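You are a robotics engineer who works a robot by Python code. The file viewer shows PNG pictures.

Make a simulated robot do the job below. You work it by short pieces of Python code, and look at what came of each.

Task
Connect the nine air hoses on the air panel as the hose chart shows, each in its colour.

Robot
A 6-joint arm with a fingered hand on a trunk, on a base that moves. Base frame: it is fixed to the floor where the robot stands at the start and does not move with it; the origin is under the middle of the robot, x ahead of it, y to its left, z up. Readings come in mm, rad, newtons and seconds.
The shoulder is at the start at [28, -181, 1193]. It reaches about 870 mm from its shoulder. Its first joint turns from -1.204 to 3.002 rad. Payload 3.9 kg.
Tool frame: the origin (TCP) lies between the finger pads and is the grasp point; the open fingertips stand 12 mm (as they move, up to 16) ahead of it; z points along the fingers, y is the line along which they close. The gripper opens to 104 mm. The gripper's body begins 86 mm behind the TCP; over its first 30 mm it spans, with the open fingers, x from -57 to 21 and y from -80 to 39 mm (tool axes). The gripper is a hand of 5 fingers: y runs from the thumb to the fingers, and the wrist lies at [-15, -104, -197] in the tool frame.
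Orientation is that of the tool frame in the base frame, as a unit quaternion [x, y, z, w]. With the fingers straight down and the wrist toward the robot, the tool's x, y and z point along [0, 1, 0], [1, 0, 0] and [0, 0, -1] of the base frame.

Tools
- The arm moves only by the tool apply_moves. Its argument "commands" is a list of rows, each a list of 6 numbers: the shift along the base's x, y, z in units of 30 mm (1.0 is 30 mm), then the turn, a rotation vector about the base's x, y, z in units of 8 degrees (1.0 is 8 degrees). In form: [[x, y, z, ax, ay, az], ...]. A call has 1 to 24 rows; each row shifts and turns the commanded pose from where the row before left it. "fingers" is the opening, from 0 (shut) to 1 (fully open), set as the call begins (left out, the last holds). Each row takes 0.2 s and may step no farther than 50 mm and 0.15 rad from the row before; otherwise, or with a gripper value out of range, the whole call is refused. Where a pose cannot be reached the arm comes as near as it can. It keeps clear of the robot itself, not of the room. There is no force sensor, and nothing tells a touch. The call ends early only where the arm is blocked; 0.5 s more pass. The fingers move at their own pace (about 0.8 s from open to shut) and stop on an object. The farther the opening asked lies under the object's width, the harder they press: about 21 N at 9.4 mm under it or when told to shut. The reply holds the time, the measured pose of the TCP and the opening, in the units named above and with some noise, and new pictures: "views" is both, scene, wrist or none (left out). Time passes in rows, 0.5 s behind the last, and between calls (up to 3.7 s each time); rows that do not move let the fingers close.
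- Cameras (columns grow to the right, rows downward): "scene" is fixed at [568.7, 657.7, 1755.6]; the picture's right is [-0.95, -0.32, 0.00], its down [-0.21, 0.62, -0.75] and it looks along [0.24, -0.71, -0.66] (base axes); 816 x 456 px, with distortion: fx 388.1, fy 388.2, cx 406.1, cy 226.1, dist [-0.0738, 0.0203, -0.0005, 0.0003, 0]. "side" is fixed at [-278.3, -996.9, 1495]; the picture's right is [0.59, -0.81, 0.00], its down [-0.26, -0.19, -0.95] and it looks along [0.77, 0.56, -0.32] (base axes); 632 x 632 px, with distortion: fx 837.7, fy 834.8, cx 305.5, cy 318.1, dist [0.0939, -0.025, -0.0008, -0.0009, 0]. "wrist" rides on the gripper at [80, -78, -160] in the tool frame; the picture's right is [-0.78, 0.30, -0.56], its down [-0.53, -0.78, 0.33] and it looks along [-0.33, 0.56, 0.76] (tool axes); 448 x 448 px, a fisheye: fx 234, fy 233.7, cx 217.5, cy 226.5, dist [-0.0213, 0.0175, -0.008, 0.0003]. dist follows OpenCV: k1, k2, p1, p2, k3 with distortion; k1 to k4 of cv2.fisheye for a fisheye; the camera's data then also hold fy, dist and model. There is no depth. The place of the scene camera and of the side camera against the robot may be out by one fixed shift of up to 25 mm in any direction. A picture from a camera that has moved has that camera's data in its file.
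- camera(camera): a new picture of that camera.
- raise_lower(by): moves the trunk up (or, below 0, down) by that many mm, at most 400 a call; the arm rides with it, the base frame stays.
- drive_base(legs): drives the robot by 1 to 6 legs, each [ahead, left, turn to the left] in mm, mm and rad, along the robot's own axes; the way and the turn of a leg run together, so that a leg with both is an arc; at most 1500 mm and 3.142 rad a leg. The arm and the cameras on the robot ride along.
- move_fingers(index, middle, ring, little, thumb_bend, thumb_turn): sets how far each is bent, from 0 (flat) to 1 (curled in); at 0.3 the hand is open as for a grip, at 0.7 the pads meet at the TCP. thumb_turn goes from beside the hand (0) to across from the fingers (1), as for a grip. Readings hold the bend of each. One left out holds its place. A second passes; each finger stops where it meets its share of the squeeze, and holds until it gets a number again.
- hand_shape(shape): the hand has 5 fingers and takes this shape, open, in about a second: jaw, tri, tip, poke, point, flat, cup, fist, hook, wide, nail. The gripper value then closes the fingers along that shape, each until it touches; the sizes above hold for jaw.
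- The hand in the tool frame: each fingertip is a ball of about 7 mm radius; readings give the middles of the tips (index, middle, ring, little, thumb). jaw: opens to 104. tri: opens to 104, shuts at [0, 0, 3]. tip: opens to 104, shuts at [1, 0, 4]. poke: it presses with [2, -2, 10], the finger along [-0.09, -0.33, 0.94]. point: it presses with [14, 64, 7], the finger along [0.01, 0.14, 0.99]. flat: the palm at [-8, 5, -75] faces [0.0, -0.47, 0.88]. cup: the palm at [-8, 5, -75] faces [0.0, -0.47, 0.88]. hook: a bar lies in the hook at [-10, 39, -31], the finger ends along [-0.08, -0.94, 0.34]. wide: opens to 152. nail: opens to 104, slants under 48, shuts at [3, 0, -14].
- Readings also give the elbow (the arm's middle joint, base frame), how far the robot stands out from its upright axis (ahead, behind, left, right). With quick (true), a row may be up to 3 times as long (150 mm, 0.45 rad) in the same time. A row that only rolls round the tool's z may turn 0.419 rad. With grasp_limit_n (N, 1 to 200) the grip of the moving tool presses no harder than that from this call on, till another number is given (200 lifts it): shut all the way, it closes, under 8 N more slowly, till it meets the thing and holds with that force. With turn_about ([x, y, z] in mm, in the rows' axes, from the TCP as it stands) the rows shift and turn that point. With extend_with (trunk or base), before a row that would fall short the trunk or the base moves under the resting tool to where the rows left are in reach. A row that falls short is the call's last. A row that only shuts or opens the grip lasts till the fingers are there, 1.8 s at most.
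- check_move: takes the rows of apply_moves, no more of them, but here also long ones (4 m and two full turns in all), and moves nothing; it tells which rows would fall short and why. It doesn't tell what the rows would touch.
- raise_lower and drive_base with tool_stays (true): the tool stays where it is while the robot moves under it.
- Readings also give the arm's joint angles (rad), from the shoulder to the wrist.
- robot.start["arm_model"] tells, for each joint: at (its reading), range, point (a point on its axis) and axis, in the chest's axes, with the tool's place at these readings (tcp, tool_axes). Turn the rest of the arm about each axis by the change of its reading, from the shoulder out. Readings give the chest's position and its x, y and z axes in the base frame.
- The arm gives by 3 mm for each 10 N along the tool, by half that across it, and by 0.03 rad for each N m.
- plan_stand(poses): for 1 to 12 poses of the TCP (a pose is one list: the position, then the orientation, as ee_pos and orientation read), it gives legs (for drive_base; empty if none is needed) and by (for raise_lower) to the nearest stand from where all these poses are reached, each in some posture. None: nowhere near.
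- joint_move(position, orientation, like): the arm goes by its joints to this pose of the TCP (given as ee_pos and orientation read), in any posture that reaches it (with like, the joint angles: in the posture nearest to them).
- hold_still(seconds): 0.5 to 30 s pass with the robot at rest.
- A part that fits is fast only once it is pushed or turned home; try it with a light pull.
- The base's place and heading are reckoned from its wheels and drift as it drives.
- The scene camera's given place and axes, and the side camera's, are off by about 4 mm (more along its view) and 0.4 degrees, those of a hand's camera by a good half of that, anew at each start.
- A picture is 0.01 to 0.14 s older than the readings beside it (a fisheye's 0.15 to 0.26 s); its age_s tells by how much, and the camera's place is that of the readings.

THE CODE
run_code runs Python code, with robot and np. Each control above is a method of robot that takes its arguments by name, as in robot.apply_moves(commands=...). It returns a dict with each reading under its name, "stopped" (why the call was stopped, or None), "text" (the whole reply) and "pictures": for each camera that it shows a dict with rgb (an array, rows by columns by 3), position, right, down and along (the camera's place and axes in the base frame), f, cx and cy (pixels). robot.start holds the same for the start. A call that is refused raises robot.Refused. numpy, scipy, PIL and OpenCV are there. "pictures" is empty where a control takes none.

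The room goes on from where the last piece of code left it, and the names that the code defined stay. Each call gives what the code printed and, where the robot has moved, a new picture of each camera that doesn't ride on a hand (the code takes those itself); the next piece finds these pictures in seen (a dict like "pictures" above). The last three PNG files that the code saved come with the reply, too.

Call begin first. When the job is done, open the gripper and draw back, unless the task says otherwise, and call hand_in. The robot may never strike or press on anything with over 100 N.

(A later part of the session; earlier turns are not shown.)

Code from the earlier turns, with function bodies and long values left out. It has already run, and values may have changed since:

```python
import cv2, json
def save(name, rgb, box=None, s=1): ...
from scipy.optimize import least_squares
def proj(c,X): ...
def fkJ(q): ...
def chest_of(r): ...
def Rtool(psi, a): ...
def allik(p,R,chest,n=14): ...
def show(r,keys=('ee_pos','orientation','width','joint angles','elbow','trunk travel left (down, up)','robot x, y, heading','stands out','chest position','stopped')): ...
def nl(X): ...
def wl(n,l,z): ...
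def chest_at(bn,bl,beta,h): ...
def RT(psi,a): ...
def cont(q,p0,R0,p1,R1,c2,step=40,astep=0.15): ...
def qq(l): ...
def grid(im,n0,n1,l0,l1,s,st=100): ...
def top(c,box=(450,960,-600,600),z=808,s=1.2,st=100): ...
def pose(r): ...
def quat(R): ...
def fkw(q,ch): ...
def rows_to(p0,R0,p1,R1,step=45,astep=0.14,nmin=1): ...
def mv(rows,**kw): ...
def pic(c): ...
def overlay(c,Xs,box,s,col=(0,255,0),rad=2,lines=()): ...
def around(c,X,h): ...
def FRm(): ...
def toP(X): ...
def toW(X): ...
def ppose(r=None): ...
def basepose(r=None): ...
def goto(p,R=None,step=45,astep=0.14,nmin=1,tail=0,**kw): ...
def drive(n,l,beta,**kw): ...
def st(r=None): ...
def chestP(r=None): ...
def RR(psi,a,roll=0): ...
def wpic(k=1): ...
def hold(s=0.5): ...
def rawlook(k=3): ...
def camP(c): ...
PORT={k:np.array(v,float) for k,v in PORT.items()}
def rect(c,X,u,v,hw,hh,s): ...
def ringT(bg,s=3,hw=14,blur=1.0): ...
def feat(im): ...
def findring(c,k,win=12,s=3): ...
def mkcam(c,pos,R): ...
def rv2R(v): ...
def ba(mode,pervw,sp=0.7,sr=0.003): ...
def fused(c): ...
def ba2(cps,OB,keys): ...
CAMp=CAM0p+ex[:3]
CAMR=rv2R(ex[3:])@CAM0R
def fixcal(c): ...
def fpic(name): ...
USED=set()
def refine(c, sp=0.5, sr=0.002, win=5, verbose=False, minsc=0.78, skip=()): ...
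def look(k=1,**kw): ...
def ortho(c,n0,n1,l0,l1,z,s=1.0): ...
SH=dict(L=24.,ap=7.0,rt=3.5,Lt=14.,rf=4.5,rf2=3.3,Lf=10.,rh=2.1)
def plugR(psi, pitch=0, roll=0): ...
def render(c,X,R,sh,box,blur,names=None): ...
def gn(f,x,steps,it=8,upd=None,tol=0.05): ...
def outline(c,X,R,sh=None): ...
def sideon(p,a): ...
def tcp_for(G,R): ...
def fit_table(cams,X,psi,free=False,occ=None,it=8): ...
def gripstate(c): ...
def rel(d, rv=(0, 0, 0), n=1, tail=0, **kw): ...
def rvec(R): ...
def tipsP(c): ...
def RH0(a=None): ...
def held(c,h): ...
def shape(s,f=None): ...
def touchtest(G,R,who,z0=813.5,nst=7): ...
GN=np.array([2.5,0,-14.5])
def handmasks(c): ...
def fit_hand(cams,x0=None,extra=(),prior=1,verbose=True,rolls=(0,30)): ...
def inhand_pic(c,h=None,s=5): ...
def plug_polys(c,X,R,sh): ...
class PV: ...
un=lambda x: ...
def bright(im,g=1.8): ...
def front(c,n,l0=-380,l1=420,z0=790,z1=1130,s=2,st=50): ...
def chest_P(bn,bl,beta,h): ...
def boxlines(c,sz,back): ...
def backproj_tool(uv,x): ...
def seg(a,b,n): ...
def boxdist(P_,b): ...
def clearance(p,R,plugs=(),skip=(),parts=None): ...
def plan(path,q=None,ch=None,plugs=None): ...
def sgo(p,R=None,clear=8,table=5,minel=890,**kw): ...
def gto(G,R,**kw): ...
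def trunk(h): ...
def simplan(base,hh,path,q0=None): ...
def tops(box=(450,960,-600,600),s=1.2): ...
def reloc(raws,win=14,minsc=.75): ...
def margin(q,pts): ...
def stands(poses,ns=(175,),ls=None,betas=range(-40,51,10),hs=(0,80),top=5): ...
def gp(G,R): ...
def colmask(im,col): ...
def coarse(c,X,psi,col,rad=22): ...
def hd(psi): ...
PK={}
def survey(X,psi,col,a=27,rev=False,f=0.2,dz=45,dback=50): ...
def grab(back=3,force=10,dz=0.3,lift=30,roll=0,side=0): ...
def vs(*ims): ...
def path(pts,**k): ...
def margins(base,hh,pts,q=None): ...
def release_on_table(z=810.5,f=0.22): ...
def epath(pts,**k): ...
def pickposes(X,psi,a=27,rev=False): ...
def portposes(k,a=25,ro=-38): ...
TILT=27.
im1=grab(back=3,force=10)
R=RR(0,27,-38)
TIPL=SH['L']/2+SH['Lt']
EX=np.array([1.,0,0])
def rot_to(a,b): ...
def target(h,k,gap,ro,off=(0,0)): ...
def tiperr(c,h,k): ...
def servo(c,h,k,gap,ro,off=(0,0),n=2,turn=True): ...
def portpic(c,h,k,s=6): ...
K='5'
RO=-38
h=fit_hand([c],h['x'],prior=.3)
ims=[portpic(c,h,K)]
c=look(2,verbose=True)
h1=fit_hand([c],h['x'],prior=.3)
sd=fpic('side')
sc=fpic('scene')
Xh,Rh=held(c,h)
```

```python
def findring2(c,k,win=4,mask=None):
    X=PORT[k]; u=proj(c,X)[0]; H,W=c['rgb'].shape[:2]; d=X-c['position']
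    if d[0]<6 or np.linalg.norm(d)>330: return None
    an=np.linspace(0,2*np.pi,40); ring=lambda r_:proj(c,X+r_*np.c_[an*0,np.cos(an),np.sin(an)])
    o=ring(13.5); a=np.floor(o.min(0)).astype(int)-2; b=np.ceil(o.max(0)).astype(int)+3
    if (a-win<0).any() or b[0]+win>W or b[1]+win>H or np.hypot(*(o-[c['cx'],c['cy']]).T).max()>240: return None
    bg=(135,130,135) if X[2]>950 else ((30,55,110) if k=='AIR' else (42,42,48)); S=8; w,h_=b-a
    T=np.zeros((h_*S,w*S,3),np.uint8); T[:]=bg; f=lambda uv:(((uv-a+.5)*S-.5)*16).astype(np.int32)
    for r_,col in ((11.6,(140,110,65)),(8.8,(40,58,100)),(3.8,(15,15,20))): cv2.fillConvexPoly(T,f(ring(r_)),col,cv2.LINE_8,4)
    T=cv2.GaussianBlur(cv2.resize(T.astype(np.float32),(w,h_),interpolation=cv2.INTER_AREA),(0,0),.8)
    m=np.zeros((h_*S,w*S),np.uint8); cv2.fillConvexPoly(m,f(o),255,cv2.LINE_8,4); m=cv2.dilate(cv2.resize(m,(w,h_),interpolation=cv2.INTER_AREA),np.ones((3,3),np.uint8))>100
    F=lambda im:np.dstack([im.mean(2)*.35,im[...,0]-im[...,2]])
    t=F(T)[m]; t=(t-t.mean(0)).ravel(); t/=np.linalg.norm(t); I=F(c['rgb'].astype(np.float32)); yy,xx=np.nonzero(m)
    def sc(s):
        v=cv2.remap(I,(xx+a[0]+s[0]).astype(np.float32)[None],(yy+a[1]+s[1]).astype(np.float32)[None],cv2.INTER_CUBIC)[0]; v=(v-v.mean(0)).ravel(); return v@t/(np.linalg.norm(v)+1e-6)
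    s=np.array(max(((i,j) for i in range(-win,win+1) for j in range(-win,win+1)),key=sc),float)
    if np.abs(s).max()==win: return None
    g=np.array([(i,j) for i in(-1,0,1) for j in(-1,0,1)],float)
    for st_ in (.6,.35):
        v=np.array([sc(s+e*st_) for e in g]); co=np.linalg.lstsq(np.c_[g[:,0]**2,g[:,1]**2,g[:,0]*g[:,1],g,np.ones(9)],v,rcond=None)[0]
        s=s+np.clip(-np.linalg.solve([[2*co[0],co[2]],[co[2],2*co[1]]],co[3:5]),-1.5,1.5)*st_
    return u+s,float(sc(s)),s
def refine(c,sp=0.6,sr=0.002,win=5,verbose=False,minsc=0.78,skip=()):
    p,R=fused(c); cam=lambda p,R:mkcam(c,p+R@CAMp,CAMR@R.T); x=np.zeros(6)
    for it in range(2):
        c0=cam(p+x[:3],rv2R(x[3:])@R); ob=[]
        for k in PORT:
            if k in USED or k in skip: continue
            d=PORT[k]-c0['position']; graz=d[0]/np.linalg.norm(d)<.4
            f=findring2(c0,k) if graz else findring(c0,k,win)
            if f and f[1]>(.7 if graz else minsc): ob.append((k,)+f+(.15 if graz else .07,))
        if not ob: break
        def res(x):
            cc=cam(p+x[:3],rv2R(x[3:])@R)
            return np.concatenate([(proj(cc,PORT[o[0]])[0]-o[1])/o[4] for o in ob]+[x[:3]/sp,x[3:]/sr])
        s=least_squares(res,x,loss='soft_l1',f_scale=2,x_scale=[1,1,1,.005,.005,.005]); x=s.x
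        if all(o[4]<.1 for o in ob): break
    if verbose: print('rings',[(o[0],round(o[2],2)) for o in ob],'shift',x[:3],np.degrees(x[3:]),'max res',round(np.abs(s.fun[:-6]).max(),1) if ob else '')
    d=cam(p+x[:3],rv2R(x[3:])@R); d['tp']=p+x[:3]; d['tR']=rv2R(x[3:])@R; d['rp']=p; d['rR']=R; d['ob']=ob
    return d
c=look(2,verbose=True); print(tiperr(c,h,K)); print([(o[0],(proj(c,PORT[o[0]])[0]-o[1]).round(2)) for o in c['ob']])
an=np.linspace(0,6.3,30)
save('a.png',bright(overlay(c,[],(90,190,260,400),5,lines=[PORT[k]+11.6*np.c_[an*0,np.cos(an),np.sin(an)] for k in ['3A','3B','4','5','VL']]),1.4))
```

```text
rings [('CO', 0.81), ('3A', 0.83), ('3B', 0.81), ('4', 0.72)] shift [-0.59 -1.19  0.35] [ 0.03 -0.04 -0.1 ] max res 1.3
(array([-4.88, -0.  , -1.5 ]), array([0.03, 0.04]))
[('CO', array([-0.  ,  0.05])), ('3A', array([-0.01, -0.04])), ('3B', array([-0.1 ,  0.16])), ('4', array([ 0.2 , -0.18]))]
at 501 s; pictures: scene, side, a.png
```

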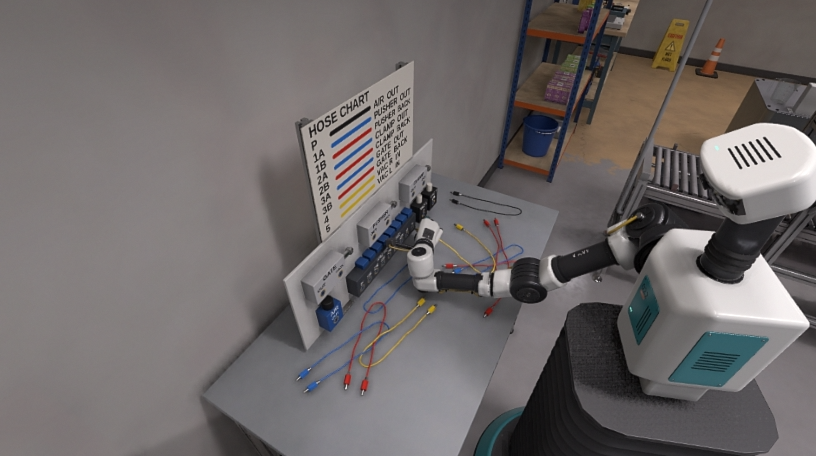

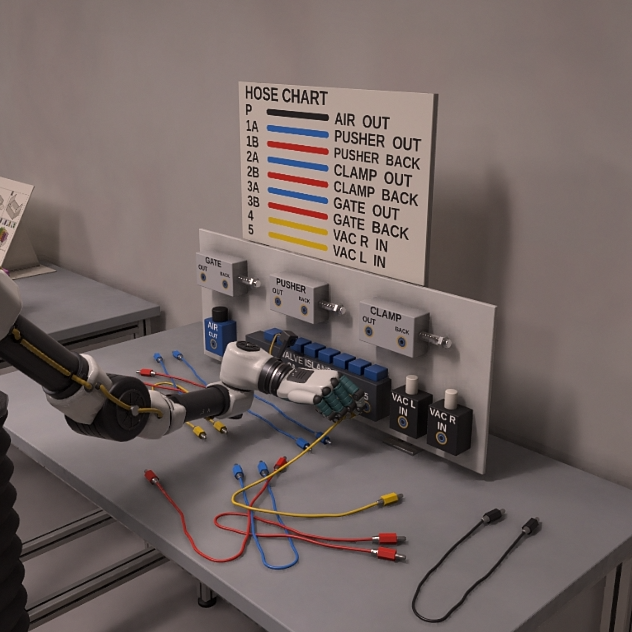

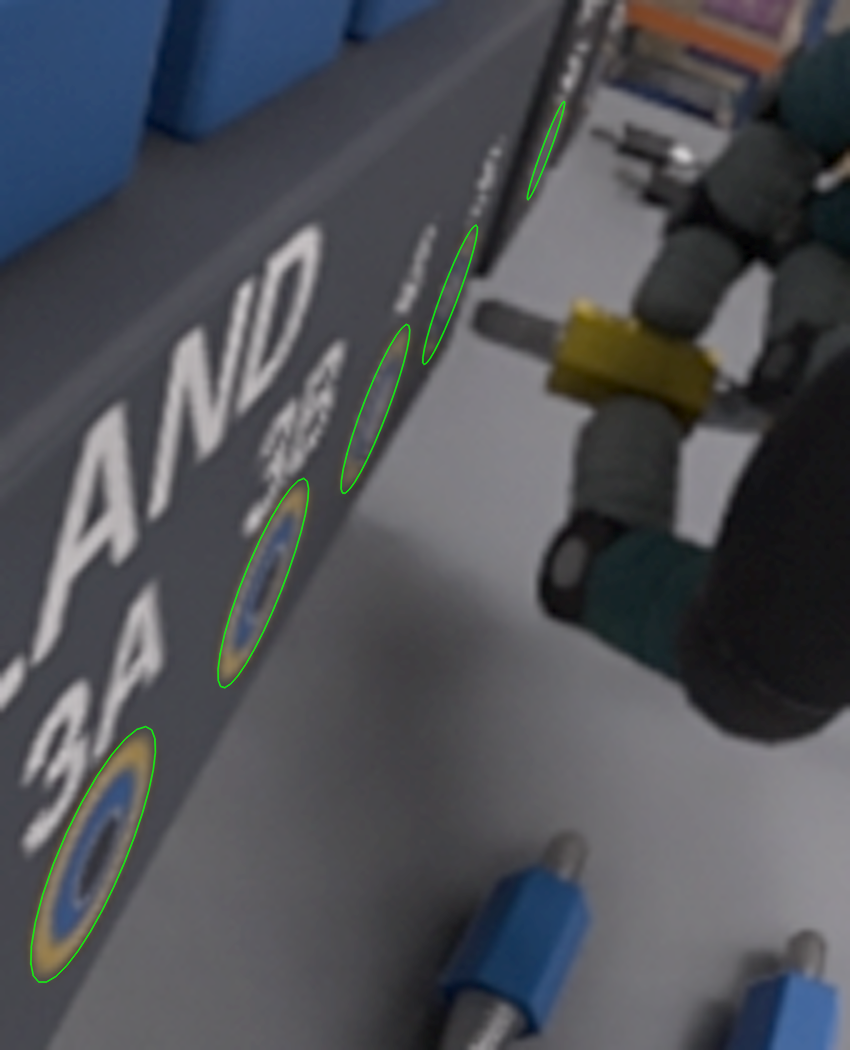

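```python
_hm=handmasks; CUT={'k':None}
def handmasks(c):
    m,g=_hm(c)
    if CUT['k']:
        e=proj(c,[PORT[CUT['k']]-[2,0,0],PORT[CUT['k']]-[12,0,0]]); d=e[1]-e[0]; yy,xx=np.mgrid[:m.shape[0],:m.shape[1]]
        m=m|((xx-e[0,0])*d[0]+(yy-e[0,1])*d[1]<0)
    return m,g
def slipfit(c,h):
    # pose of the plug in the hand near the port, tied to the earlier fit h
    H0=RH0(); G=h['X']-H0@h['x'][:3]; x0=h['x']
    un=lambda x:(c['tp']+c['tR']@(G+H0@x[:3]),c['tR']@H0@plugR(*x[3:]),SH); x=h.get('xs',x0)
    for blur,pad in ((1.3,4),(.7,3)):
        p=PV(c,*un(x),*handmasks(c),blur=blur,pad=pad)
        x,sd=gn(lambda x:np.r_[p.res(*un(x))/2,(x-x0)/[5,1,.7,5,5,5]],x,[.2,.2,.3,.7,1,3],it=8,upd=lambda x:p.res(*un(x),upd=True))
    return dict(x=x,X=G+H0@x[:3],R=H0@plugR(*x[3:]),rms=p.rms)
def pushstep(d,h,k,ims=None):
    rel(d,n=2); c=look(1); CUT['k']=k; hs=slipfit(c,h); CUT['k']=None; h['xs']=hs['x']
    e0=tiperr(c,h,k); e1=tiperr(c,hs,k)
    print('cmd',np.round(d,1),'rigid tip',e0[0],'| seen tip',e1[0],'ang',e1[1],'slip',(hs['x']-h['x']).round(1),'w',c['width'],'rings',len(c['ob']))
    if ims is not None: ims.append(portpic(c,hs,k,4))
    return c,hs
servo(c,h,K,2.5,RO,turn=False); c=look(2); print(tiperr(c,h,K))
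e=tiperr(c,h,K)[0]; ims=[]
c,hs=pushstep([3,-e[1],-e[2]],h,K,ims)
for i in range(2): c,hs=pushstep([3,0,0],h,K,ims)
save('a.png',np.hstack(ims))
```

```text
(array([-3.61, -0.75,  0.19]), array([-0.  ,  0.02]))
cmd [ 3.   0.8 -0.2] rigid tip [-0.75  0.52  0.74] | seen tip [-0.74  0.42  0.69] ang [-0.06 -0.03] slip [ 0.  -0.  -0.1 -0.  -0.1  0.1] w 10.5 rings 3
cmd [3 0 0] rigid tip [3.11 0.64 0.79] | seen tip [2.92 0.32 0.22] ang [-0.05 -0.69] slip [-0.2 -0.1 -0.3  0.4 -0.8 -0.2] w 10.5 rings 2
code76:14: RuntimeWarning: Mean of empty slice.
  t=F(T)[m]; t=(t-t.mean(0)).ravel(); t/=np.linalg.norm(t); I=F(c['rgb'].astype(np.float32)); yy,xx=np.nonzero(m)
numpy/_core/_methods.py:136: RuntimeWarning: invalid value encountered in divide
  ret = um.true_divide(
Traceback (most recent call last):
  File "code27", line 18, in look
    def look(k=1,**kw): return refine(camP(rawlook(k)),**kw)
                               ~~~~~~^^^^^^^^^^^^^^^^^^^^^^^
  File "code76", line 31, in refine
    f=findring2(c0,k) if graz else findring(c0,k,win)
      ~~~~~~~~~^^^^^^
  File "code76", line 17, in findring2
    s=np.array(max(((i,j) for i in range(-win,win+1) for j in range(-win,win+1)),key=sc),float)
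               ~~~^^^^^^^^^^^^^^^^^^^^^^^^^^^^^^^^^^^^^^^^^^^^^^^^^^^^^^^^^^^^^^^^^^^^^^
  File "code76", line 16, in sc
    v=cv2.remap(I,(xx+a[0]+s[0]).astype(np.float32)[None],(yy+a[1]+s[1]).astype(np.float32)[None],cv2.INTER_CUBIC)[0]; v=(v-v.mean(0)).ravel(); return v@t/(np.linalg.norm(v)+1e-6)
      ~~~~~~~~~^^^^^^^^^^^^^^^^^^^^^^^^^^^^^^^^^^^^^^^^^^^^^^^^^^^^^^^^^^^^^^^^^^^^^^^^^^^^^^^^^^^^^^^^^^^^^^^^^^^
cv2.error: OpenCV(4.12.0) /io/opencv/modules/imgproc/src/imgwarp.cpp:1703: error: (-215:Assertion failed) !_map1.empty() in function 'remap'
at 507 s; pictures: scene, side
```

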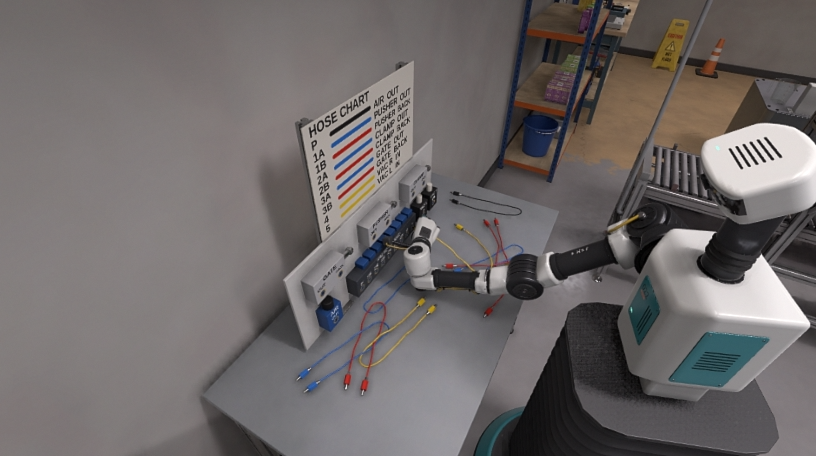

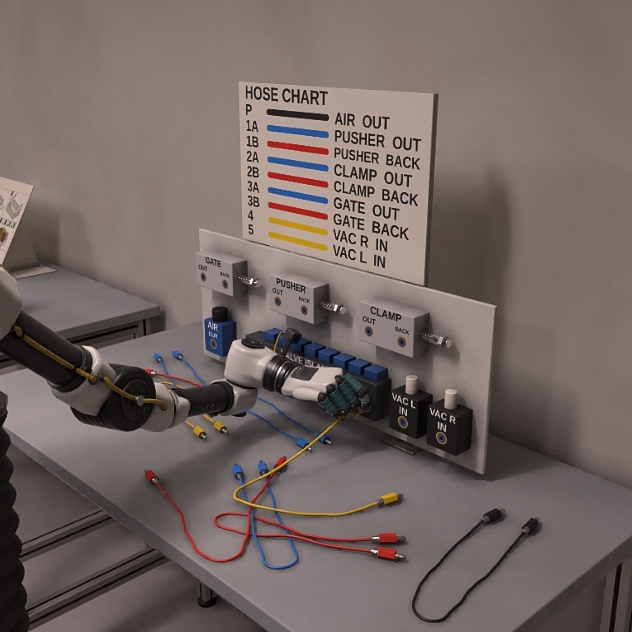

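```python
_f2=findring2
def findring2(c,k,win=4,mask=None):
    d=PORT[k]-c['position']
    if d[0]/np.linalg.norm(d)<.09: return None
    return _f2(c,k,win)
ims=[]
c,hs=pushstep([0,0,0],h,K,ims)
for i in range(3): c,hs=pushstep([3,0,0],h,K,ims)
save('a.png',np.hstack(ims))
```

```text
cmd [0 0 0] rigid tip [5.9  0.57 1.38] | seen tip [4.52 0.66 1.24] ang [ 0.63 -0.62] slip [-1.4 -0.2  0.   0.9 -0.3 -2.3] w 10.0 rings 1
cmd [3 0 0] rigid tip [ 9.33 -0.61 -0.3 ] | seen tip [ 7.81 -0.33 -1.07] ang [ 1.25 -2.07] slip [-1.5 -0.3 -0.1  2.2 -1.  -1.4] w 9.9 rings 0
cmd [3 0 0] rigid tip [9.56 0.15 0.19] | seen tip [ 7.42  0.58 -0.4 ] ang [ 1.61 -1.88] slip [-2.1 -0.4  0.   2.4 -0.7 -1. ] w 9.9 rings 0
cmd [3 0 0] rigid tip [11.67  1.23 -0.41] | seen tip [ 9.24  1.26 -0.65] ang [ 0.84 -1.16] slip [-2.4 -0.4 -0.1  1.3 -0.5 -1.2] w 9.8 rings 0
at 511 s; pictures: scene, side, a.png
```

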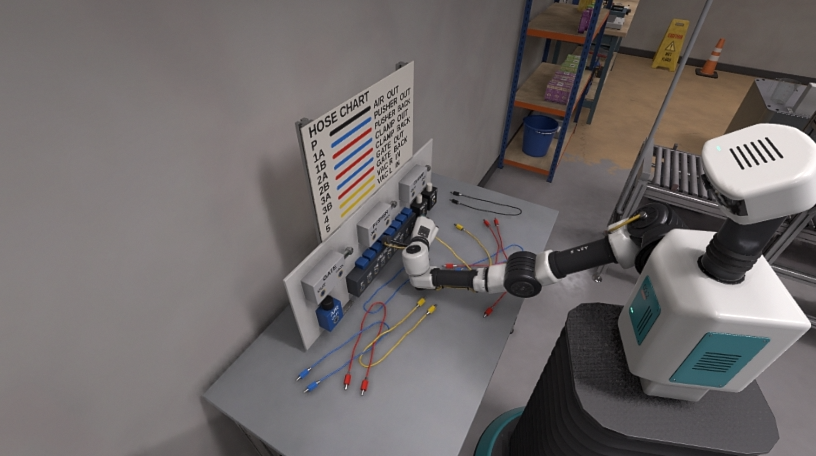

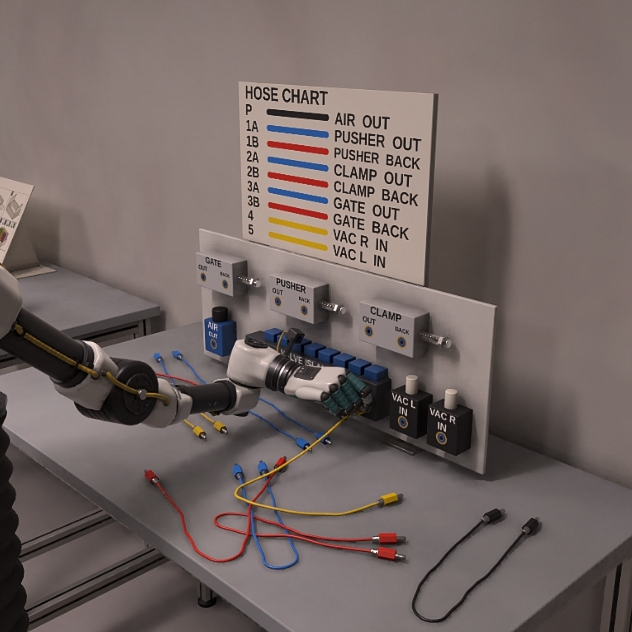

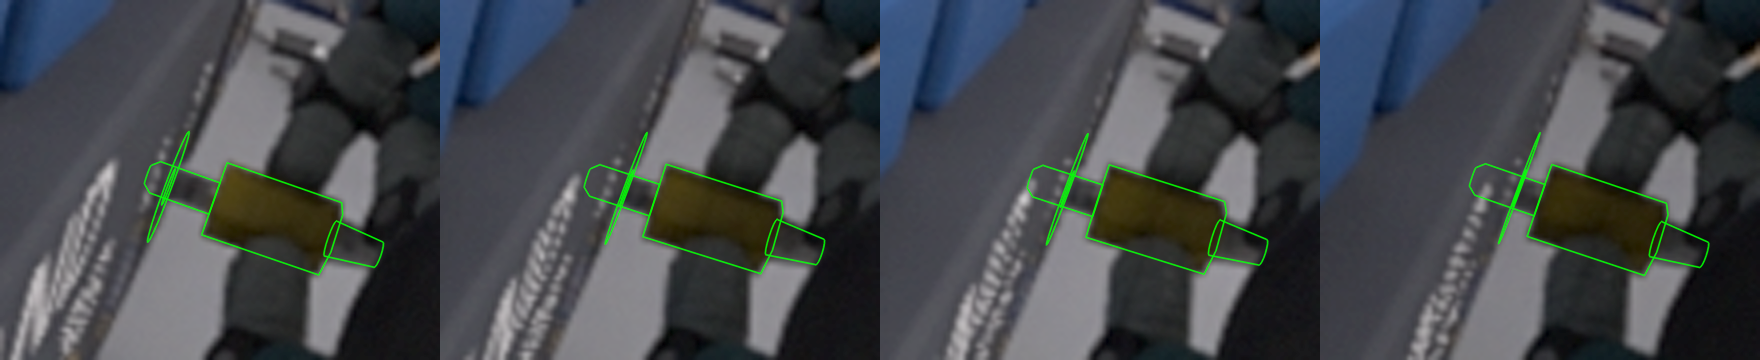

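```python
def gappic(c,s=8): return bright(overlay(c,[],(175,230,255,290),s),1.7)
ims=[gappic(c)]
for i in range(3):
    c,hs=pushstep([3,0,0],h,K); ims.append(gappic(c))
    if hs['x'][0]-h['x'][0]<-5: break
save('a.png',vs(np.hstack(ims[:2]),np.hstack(ims[2:])))
```

```text
cmd [3 0 0] rigid tip [14.35  0.74 -0.64] | seen tip [ 9.6   0.51 -0.72] ang [ 0.09 -1.65] slip [-4.8 -0.6  0.1  1.  -1.3 -1.9] w 9.8 rings 0
cmd [3 0 0] rigid tip [17.86 -0.39 -1.65] | seen tip [ 9.48 -1.13 -1.12] ang [-1.04 -1.35] slip [-8.4 -0.9  0.3 -0.1 -1.8 -1.3] w 9.6 rings 0
at 514 s; pictures: scene, side, a.png
```

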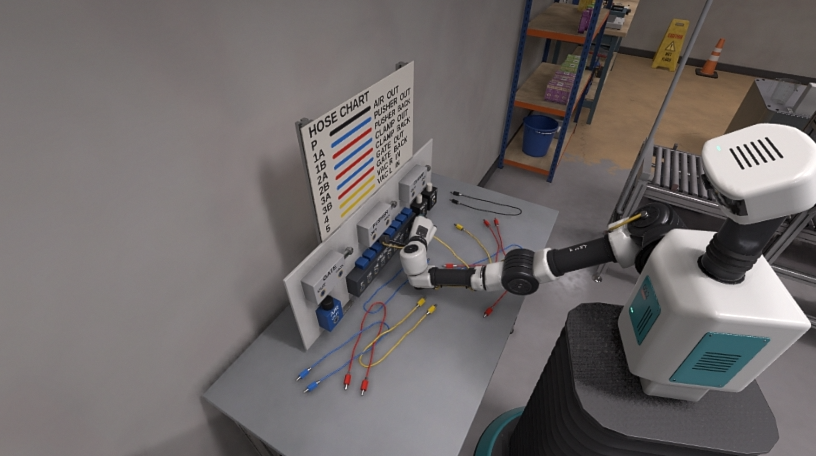

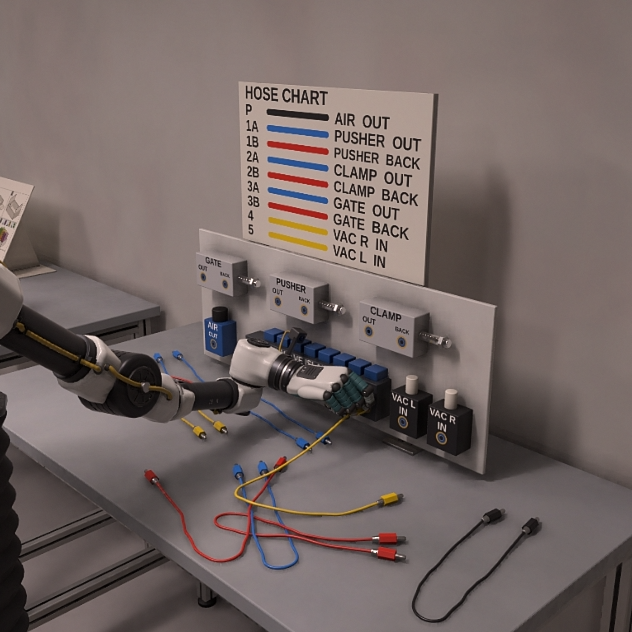

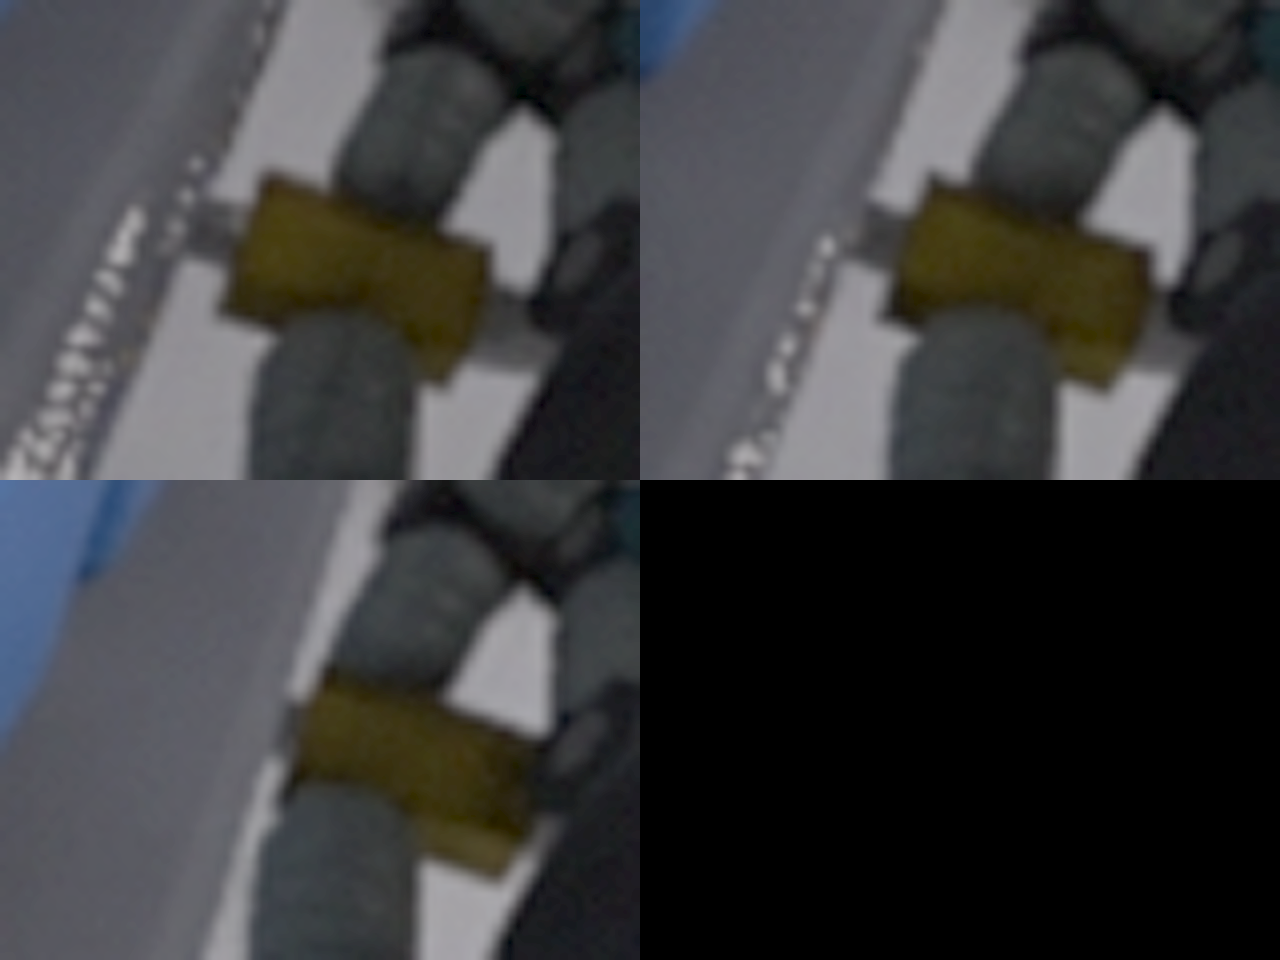

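```python
rel([-1.5,0,0]); mv([[0]*6]*2,fingers=0.19); rel([-11,0,0],n=3); c=look(2,verbose=True); ims=[gappic(c)]
def fit_port(c,k,depth=9.5,cut=True):
    x=np.array([depth,0,0,0,0,0.]); best=None
    un=lambda x:(PORT[k]+[x[0],x[1],x[2]]-TIPL*plugR(*x[3:])[:,0],plugR(*x[3:]),SH); CUT['k']=k
    m,g=handmasks(c); CUT['k']=None
    for ro in (0,20,40):
        x=np.array([depth,0,0,0,0,ro],float)
        for blur,pad in ((1.4,5),(.7,3)):
            p=PV(c,*un(x),m,g,blur=blur,pad=pad)
            x,sd=gn(lambda x:np.r_[p.res(*un(x))/2,x[1]/.4,x[2]/.4,x[3]/2,x[4]/2],x,[.2,.2,.3,.7,1,3],it=8,upd=lambda x:p.res(*un(x),upd=True))
        if best is None or p.rms<best[1]: best=(x,p.rms,un(x))
    return best
x,rms,(Xp,Rp,_)=fit_port(c,K); print('in port',x,rms,'grip rel plug',gripstate(c)-Xp)
mv([[0]*6],fingers=0.0,grasp_limit_n=200); c=look(1); print(c['width']); ims.append(gappic(c))
for i in range(4):
    rel([3,0,0],n=2); c=look(1); x,rms,(Xp,Rp,_)=fit_port(c,K,x[0]); print('in port',x,round(rms,1),'grip rel plug',gripstate(c)-Xp,c['width']); ims.append(gappic(c))
    if (gripstate(c)-Xp)[0]>2: break
save('a.png',vs(np.hstack(ims[:3]),np.hstack(ims[3:])))
```

```text
rings [] shift [0. 0. 0.] [0. 0. 0.] max res 
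in port [ 8.6   0.31 -0.54  0.61  0.95  3.1 ] 2.4909123543934726 grip rel plug [-3.5   1.25  3.74]
8.9
in port [ 8.81  0.53 -0.98 -0.27  1.23 65.86] 3.2 grip rel plug [-2.53  1.41  1.69] 8.9
in port [ 8.56  0.03 -0.26 -0.01  0.32 67.45] 2.7 grip rel plug [-2.1   1.2   1.98] 8.9
in port [13.59 -0.06  0.27  0.2  -0.17 10.41] 2.5 grip rel plug [-1.67  1.45  1.91] 8.9
in port [14.    0.12 -0.09 -0.04  0.22  8.92] 2.2 grip rel plug [-2.02  1.33  1.51] 9.0
at 525 s; pictures: scene, side, a.png
```

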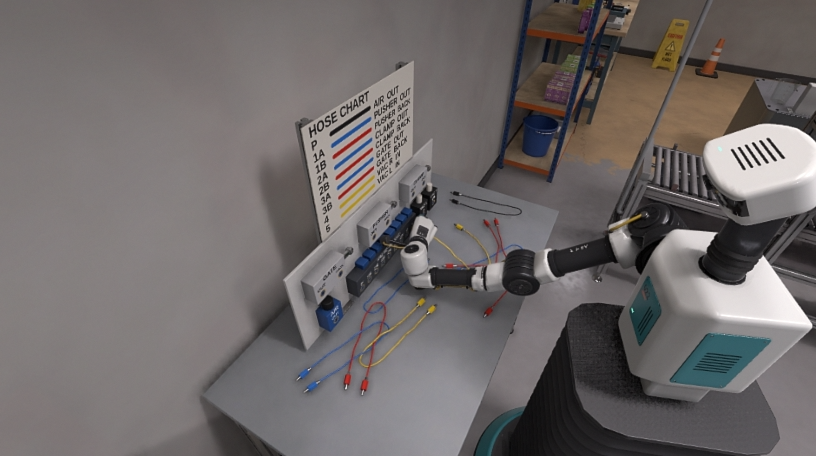

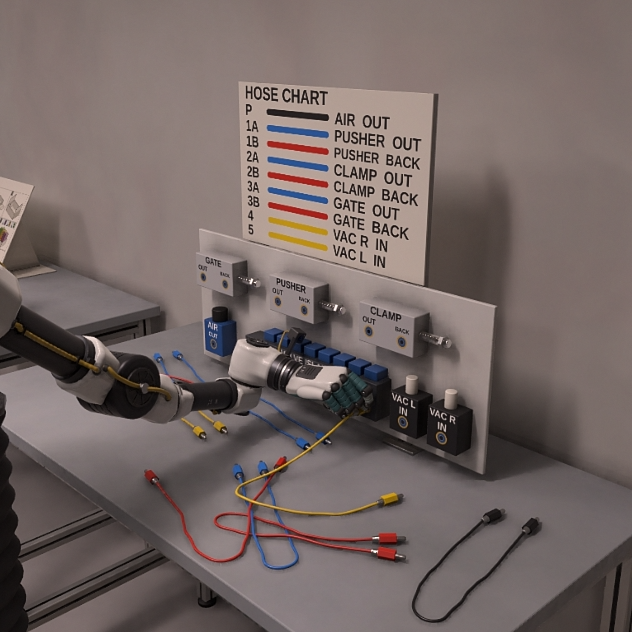

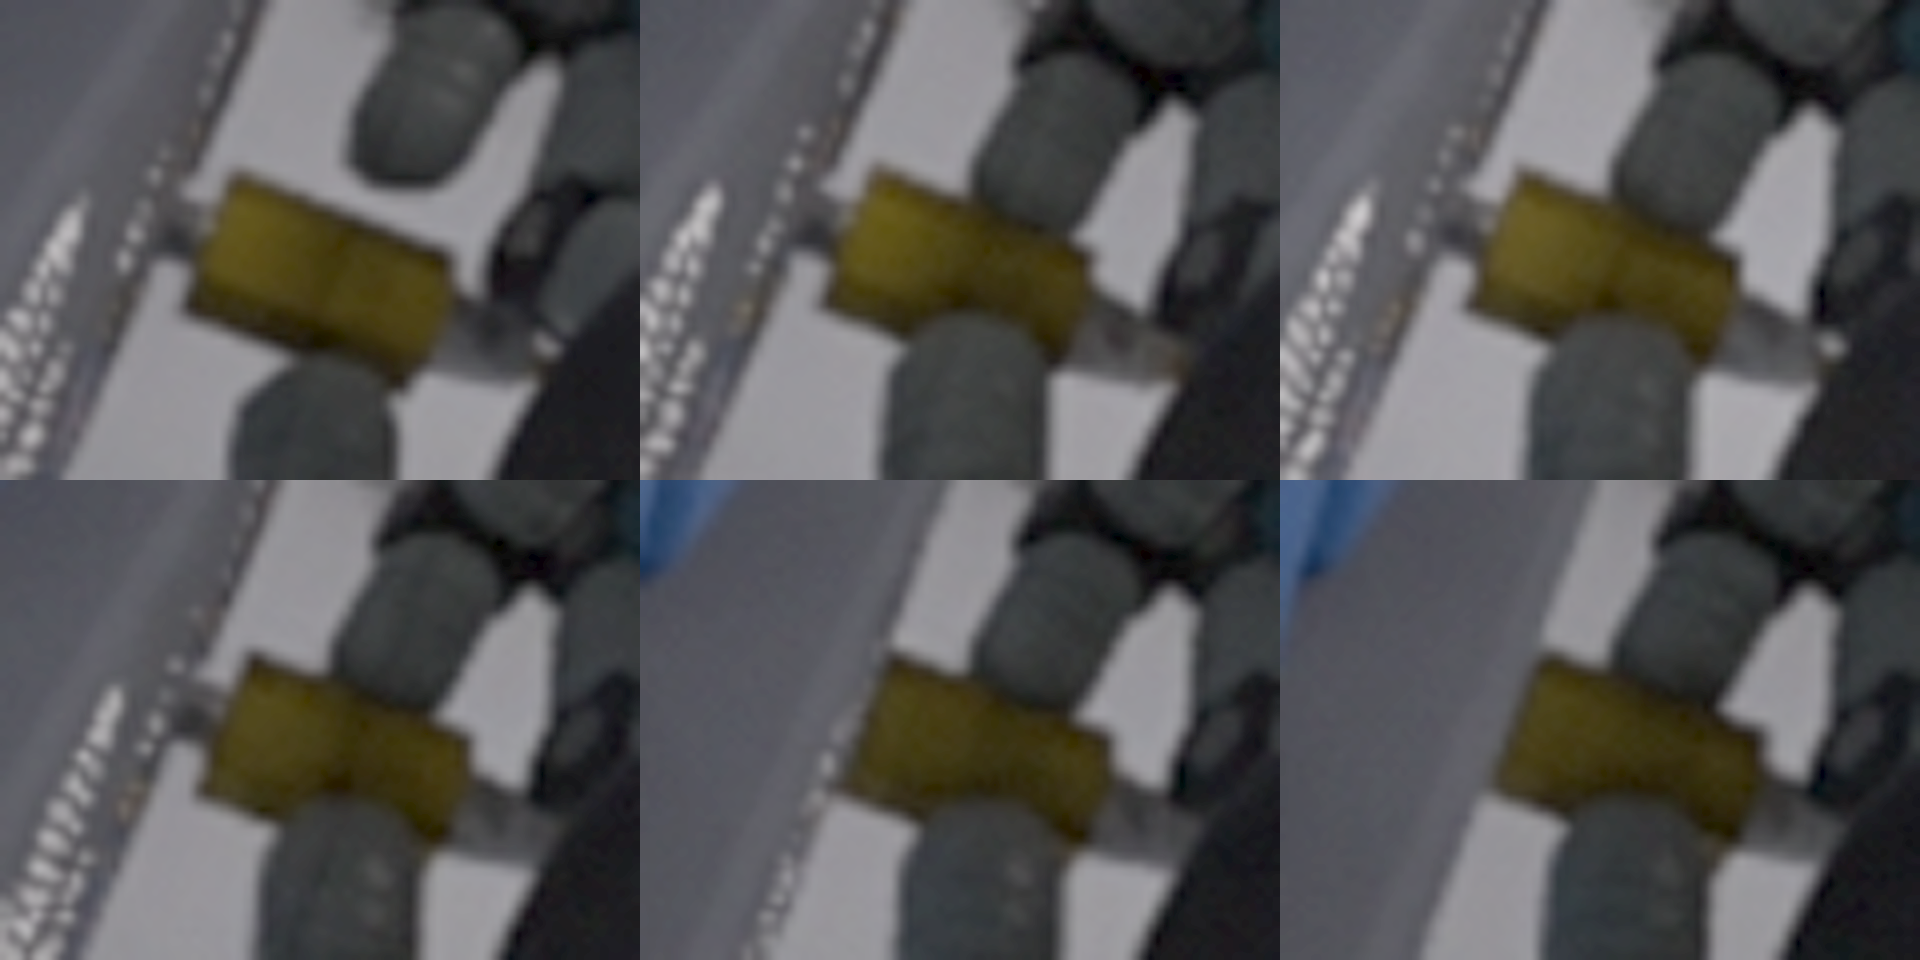

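```python
rel([-4.5,0,0],n=2); mv([[0]*6]*2,fingers=0.2); mv([[0]*6],fingers=0.0,grasp_limit_n=5); c=look(1); x,rms,(Xp,Rp,_)=fit_port(c,K,14); print(x,gripstate(c)-Xp,c['width'])
rel([-6,0,0],n=4); c=look(1); x,rms,(Xp,Rp,_)=fit_port(c,K,14); print('after pull',x,gripstate(c)-Xp,c['width']); ims=[gappic(c)]
mv([[0]*6]*2,fingers=0.21); R=ppose()[1]
USED.add(K)
up=-R[:,2]; rel(up*30+[-5,0,0],n=4); c=look(2,verbose=True); ims.append(gappic(c))
rel([-40,0,40],n=3); c=look(2,verbose=True); x,rms,(Xp,Rp,_)=fit_port(c,K,14); print('free view',x,rms)
ims.append(bright(overlay(c,[],around(c,Xp,30),8,lines=outline(c,Xp,Rp)),1.4)); save('a.png',np.hstack(ims))
```

```text
[13.79  0.1  -0.12 -0.55  0.56  8.38] [-0.16  1.55  1.75] 9.0
after pull [12.45  0.24 -0.44  0.27 -0.3  66.02] [-2.55  1.83  2.11] 8.5
rings [('CO', 0.79), ('3A', 0.81), ('3B', 0.72)] shift [ 0.18 -0.84 -0.25] [ 0.08 -0.02 -0.09] max res 1.6
rings [('CO', 0.84), ('CB', 0.8), ('VL', 0.77), ('3A', 0.84), ('3B', 0.81), ('4', 0.8)] shift [-0.03 -1.77  0.07] [-0.01  0.04 -0.11] max res 0.4
free view [13.62 -0.07  0.08  1.88  0.25 -4.77] 3.468099883213452
at 537 s; pictures: scene, side, a.png
```

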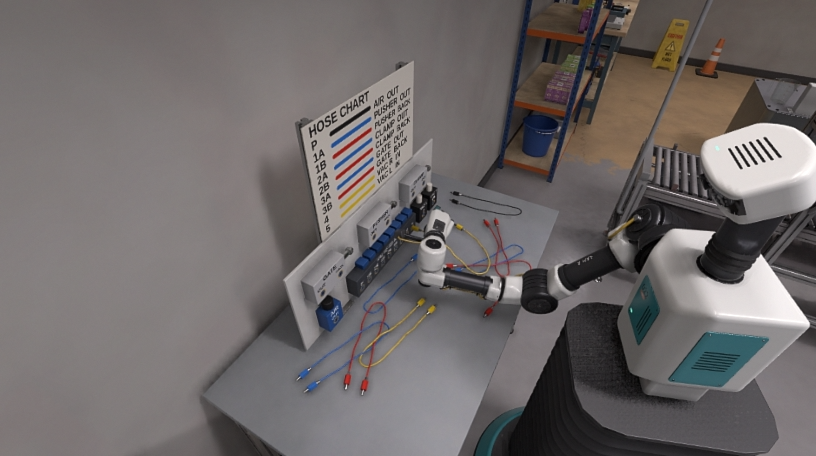

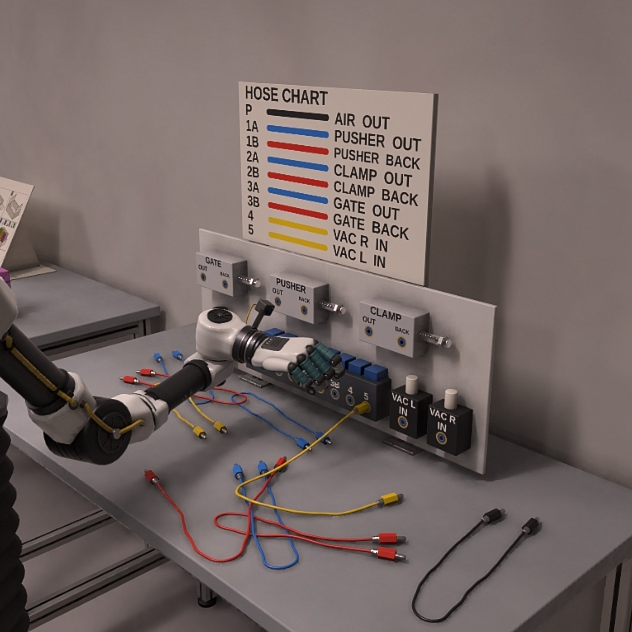

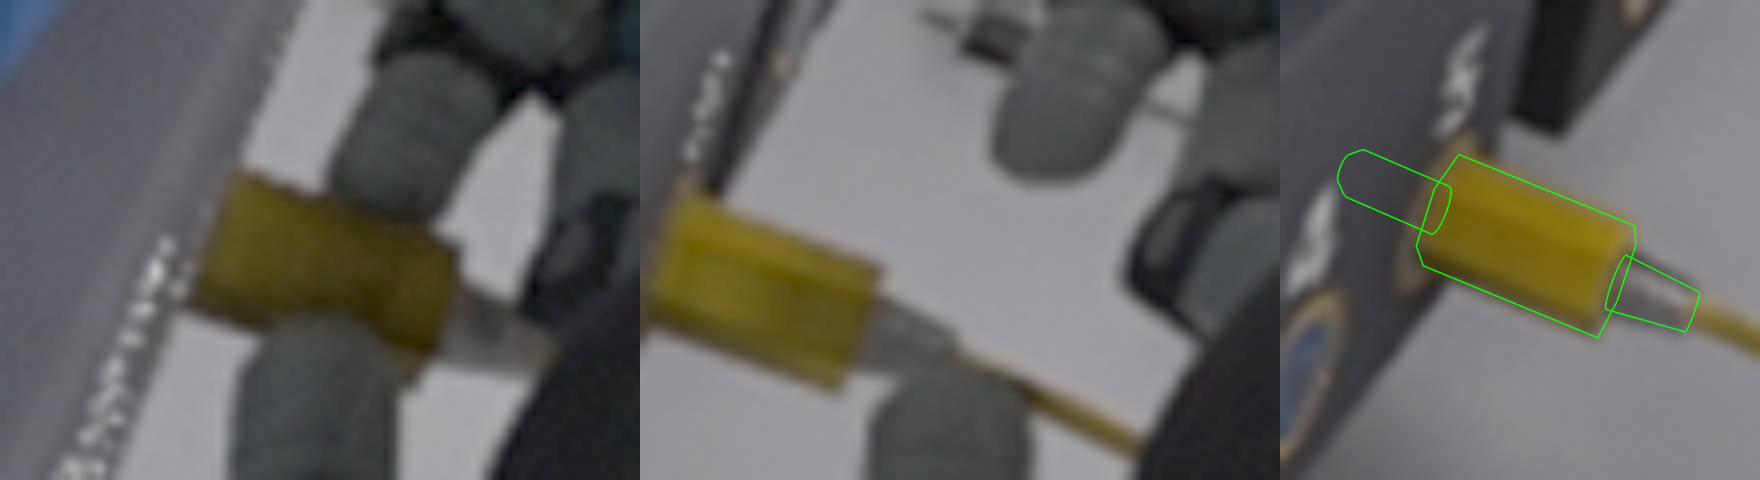

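```python
INS={}
def approach(k,ro,via=None,back=3):
    h=fit_hand([PK['c2']],[back,0.4,-1,0,0,0],prior=.3,verbose=False)
    p,R=target(h,k,55,ro); G=p+R@GN
    if not path((via or [])+[(G,R)]): return
    c=look(2); h=fit_hand([c],h['x'],prior=.3); ims=[bright(inhand_pic(c,h),1.4)]
    cl=clearance(*target(h,k,-13.8,ro),USED)[:2]; print('a_eff',round(TILT-h['x'][4],1),'clearance at home',cl)
    sgo(*target(h,k,22,ro),step=15,clear=4); c=look(2); h=fit_hand([c],h['x'],prior=.3); print('err',*tiperr(c,h,k),'rings',len(c['ob']),'w',c['width']); ims.append(bright(inhand_pic(c,h),1.4))
    INS.update(h=h,k=k,ro=ro,c=c,cl=cl); return np.hstack(ims)
def enter(off=(0,0)):
    h,k,ro,c=INS['h'],INS['k'],INS['ro'],INS['c']; h.pop('xs',None)
    assert INS['cl'][0][0]>1.5, INS['cl']
    servo(c,h,k,8,ro,off); c=look(2); e=tiperr(c,h,k)[0]; print('pre',e,len(c['ob']))
    servo(c,h,k,4,ro,off,turn=False); c=look(2); e=tiperr(c,h,k)[0]; print('pre',e,len(c['ob']))
    if len(c['ob'])<2: e[1:]=off+(e[1:]-off)*.4
    ims=[gappic(c,5)]
    c,hs=pushstep([-e[0]-.5,(off[0]-e[1])*.7,(off[1]-e[2])*.7],h,k)
    for i in range(2):
        c,hs=pushstep([3.5,0,0],h,k); ims.append(gappic(c,5))
        d=tiperr(c,hs,k)[0][0]
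        if d<(1.6,3.5)[i] or np.abs(hs['x']-h['x'])[3:5].max()>6: print('NOT ENTERED'); INS['in']=False; return np.hstack(ims)
    INS['in']=True; INS['d']=d; return np.hstack(ims)
def home(regrip=False):
    k=INS['k']; d=INS['d']; assert INS['in']; ims=[]
    if regrip: rel([-1.5,0,0]); mv([[0]*6]*2,fingers=0.19); c=look(1); x,rms,(Xp,Rp,_)=fit_port(c,k,d); rel([-4-(gripstate(c)-Xp)[0],0,0],n=3)
    mv([[0]*6]*2,fingers=0.0,grasp_limit_n=200); tot=0; c=look(1); x,rms,(Xp,Rp,_)=fit_port(c,k,d); t0_=c['rp'][0]; d0=x[0]; ok=False
    for i in range(7):
        rel([3,0,0],n=2); tot+=3; c=look(1); x,rms,(Xp,Rp,_)=fit_port(c,k,min(x[0]+1.5,13.5)); g=gripstate(c)-Xp; lag=tot-(c['rp'][0]-t0_)
        print(f' depth {x[0]:.1f} grip {g.round(1)} lag {lag:.1f} w {c["width"]}')
        if x[0]>12.4 and (ok or lag>3.5): ok=True; break
        ok=x[0]>12.4
        if g[0]>3 or lag>9 or c['width']<5: break
    ims.append(gappic(c,5)); INS['d']=x[0]; INS['ok']=ok
    rel([-max(lag,0),0,0],n=2)
    if not ok: print('NOT HOME'); return np.hstack(ims)
    mv([[0]*6]*2,fingers=0.19); mv([[0]*6],fingers=0.0,grasp_limit_n=5); rel([-5,0,0],n=4); c=look(1); x,rms,(Xp,Rp,_)=fit_port(c,k,13.5); print(' after light pull',round(x[0],1)); ims.append(gappic(c,5))
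    mv([[0]*6]*2,fingers=0.21); USED.add(k); R=ppose()[1]
    rel(-R[:,2]*30+[-5,0,0],n=4); rel([-40,0,35],n=3); c=look(2); x,rms,(Xp,Rp,_)=fit_port(c,k,13.5); print(k,'FINAL',x[:5],round(rms,1),'rings',len(c['ob']))
    ims.append(bright(overlay(c,[],around(c,Xp,30),5,lines=outline(c,Xp,Rp)),1.4)); return np.hstack(ims)
gto([770,-230,950],RR(-10,27)); reloc([rawlook(1)])
save('a.png',survey([765,-292],-30,'yellow',a=27))
```

```text
too few rings [[('CB', array([ 23.81, 214.14])), ('4', array([ 67.13, 385.55]))]]
plug [ 780.24 -286.77  806.9 ] -14.6 score 0.98 rms [3.8] | free [ 780.24 -286.67  807.29] -14.6 [ 0.03 -3.9 ] rings 1
at 541 s; pictures: scene, side, a.png
```

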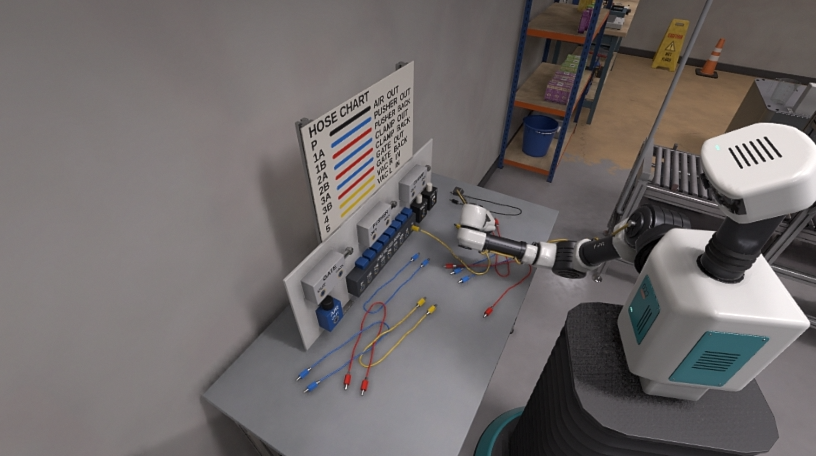

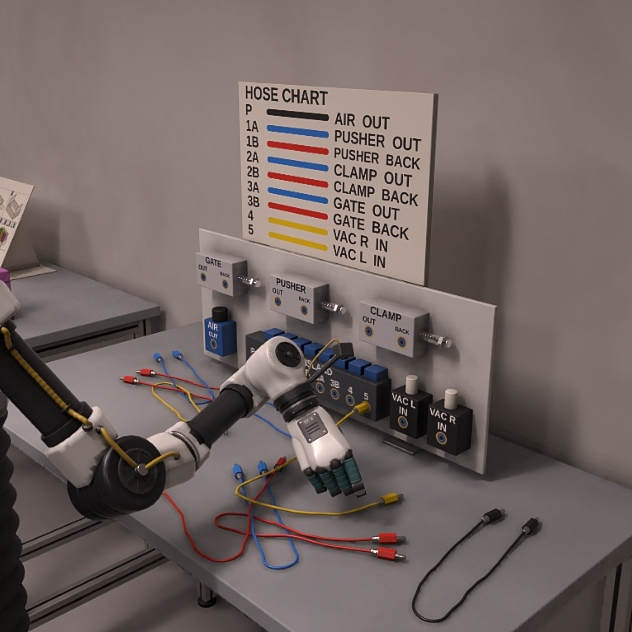

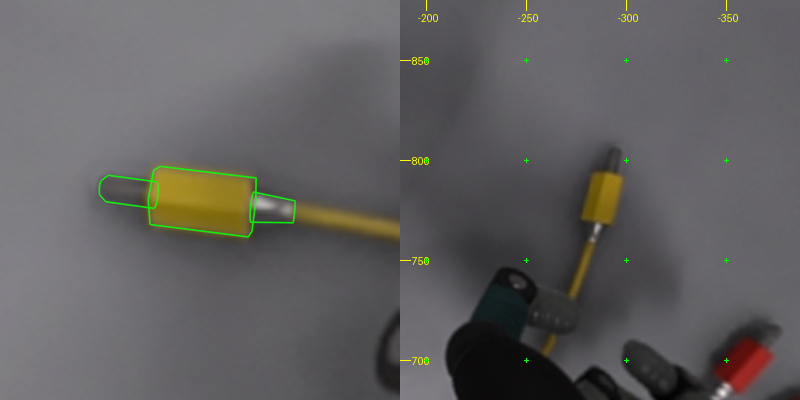

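```python
im1=grab(back=3,force=10); im2=approach('VL',-29); im3=enter()
save('a.png',vs(im1,np.hstack([im2]),im3))
```

```text
tips before [[ -3.43 -18.9    2.42]
 [ -4.62  18.6    2.  ]] after [ -3.42 -11.24   1.89  -5.28  13.45   2.74] w 9.8
width 9.2
inhand [ 4.69  2.17 -1.77 -3.5   2.29 -3.37] sd [0.15 0.41 0.86 0.25 0.43 1.09] rms [5.5]
a_eff 24.7 clearance at home [(8.1, 'index', 'vl'), (8.6, 'thumb', 'vl')]
inhand [ 4.17  1.31 -1.7   0.31 11.68 -0.42] sd [0.12 0.4  0.76 0.6  1.14 1.23] rms [3.9]
err [-22.19   3.12   2.01] [7.69 6.6 ] rings 4 w 8.4
pre [-7.62  1.4  -0.43] 0
pre [-4.99  0.1   0.27] 0
cmd [ 4.5 -0.  -0.1] rigid tip [ 0.3  -0.33  0.98] | seen tip [ 0.08 -2.05  1.53] ang [-2.93  0.79] slip [-0.2 -0.4 -0.1 -3.2 -0.7  2.2] w 8.5 rings 0
cmd [3.5 0.  0. ] rigid tip [3.21 0.23 0.38] | seen tip [ 0.31 -1.29  1.  ] ang [-3.93  0.47] slip [-2.9  0.1 -0.1 -4.  -1.5  1.6] w 8.2 rings 0
NOT ENTERED
at 561 s; pictures: scene, side, a.png
```

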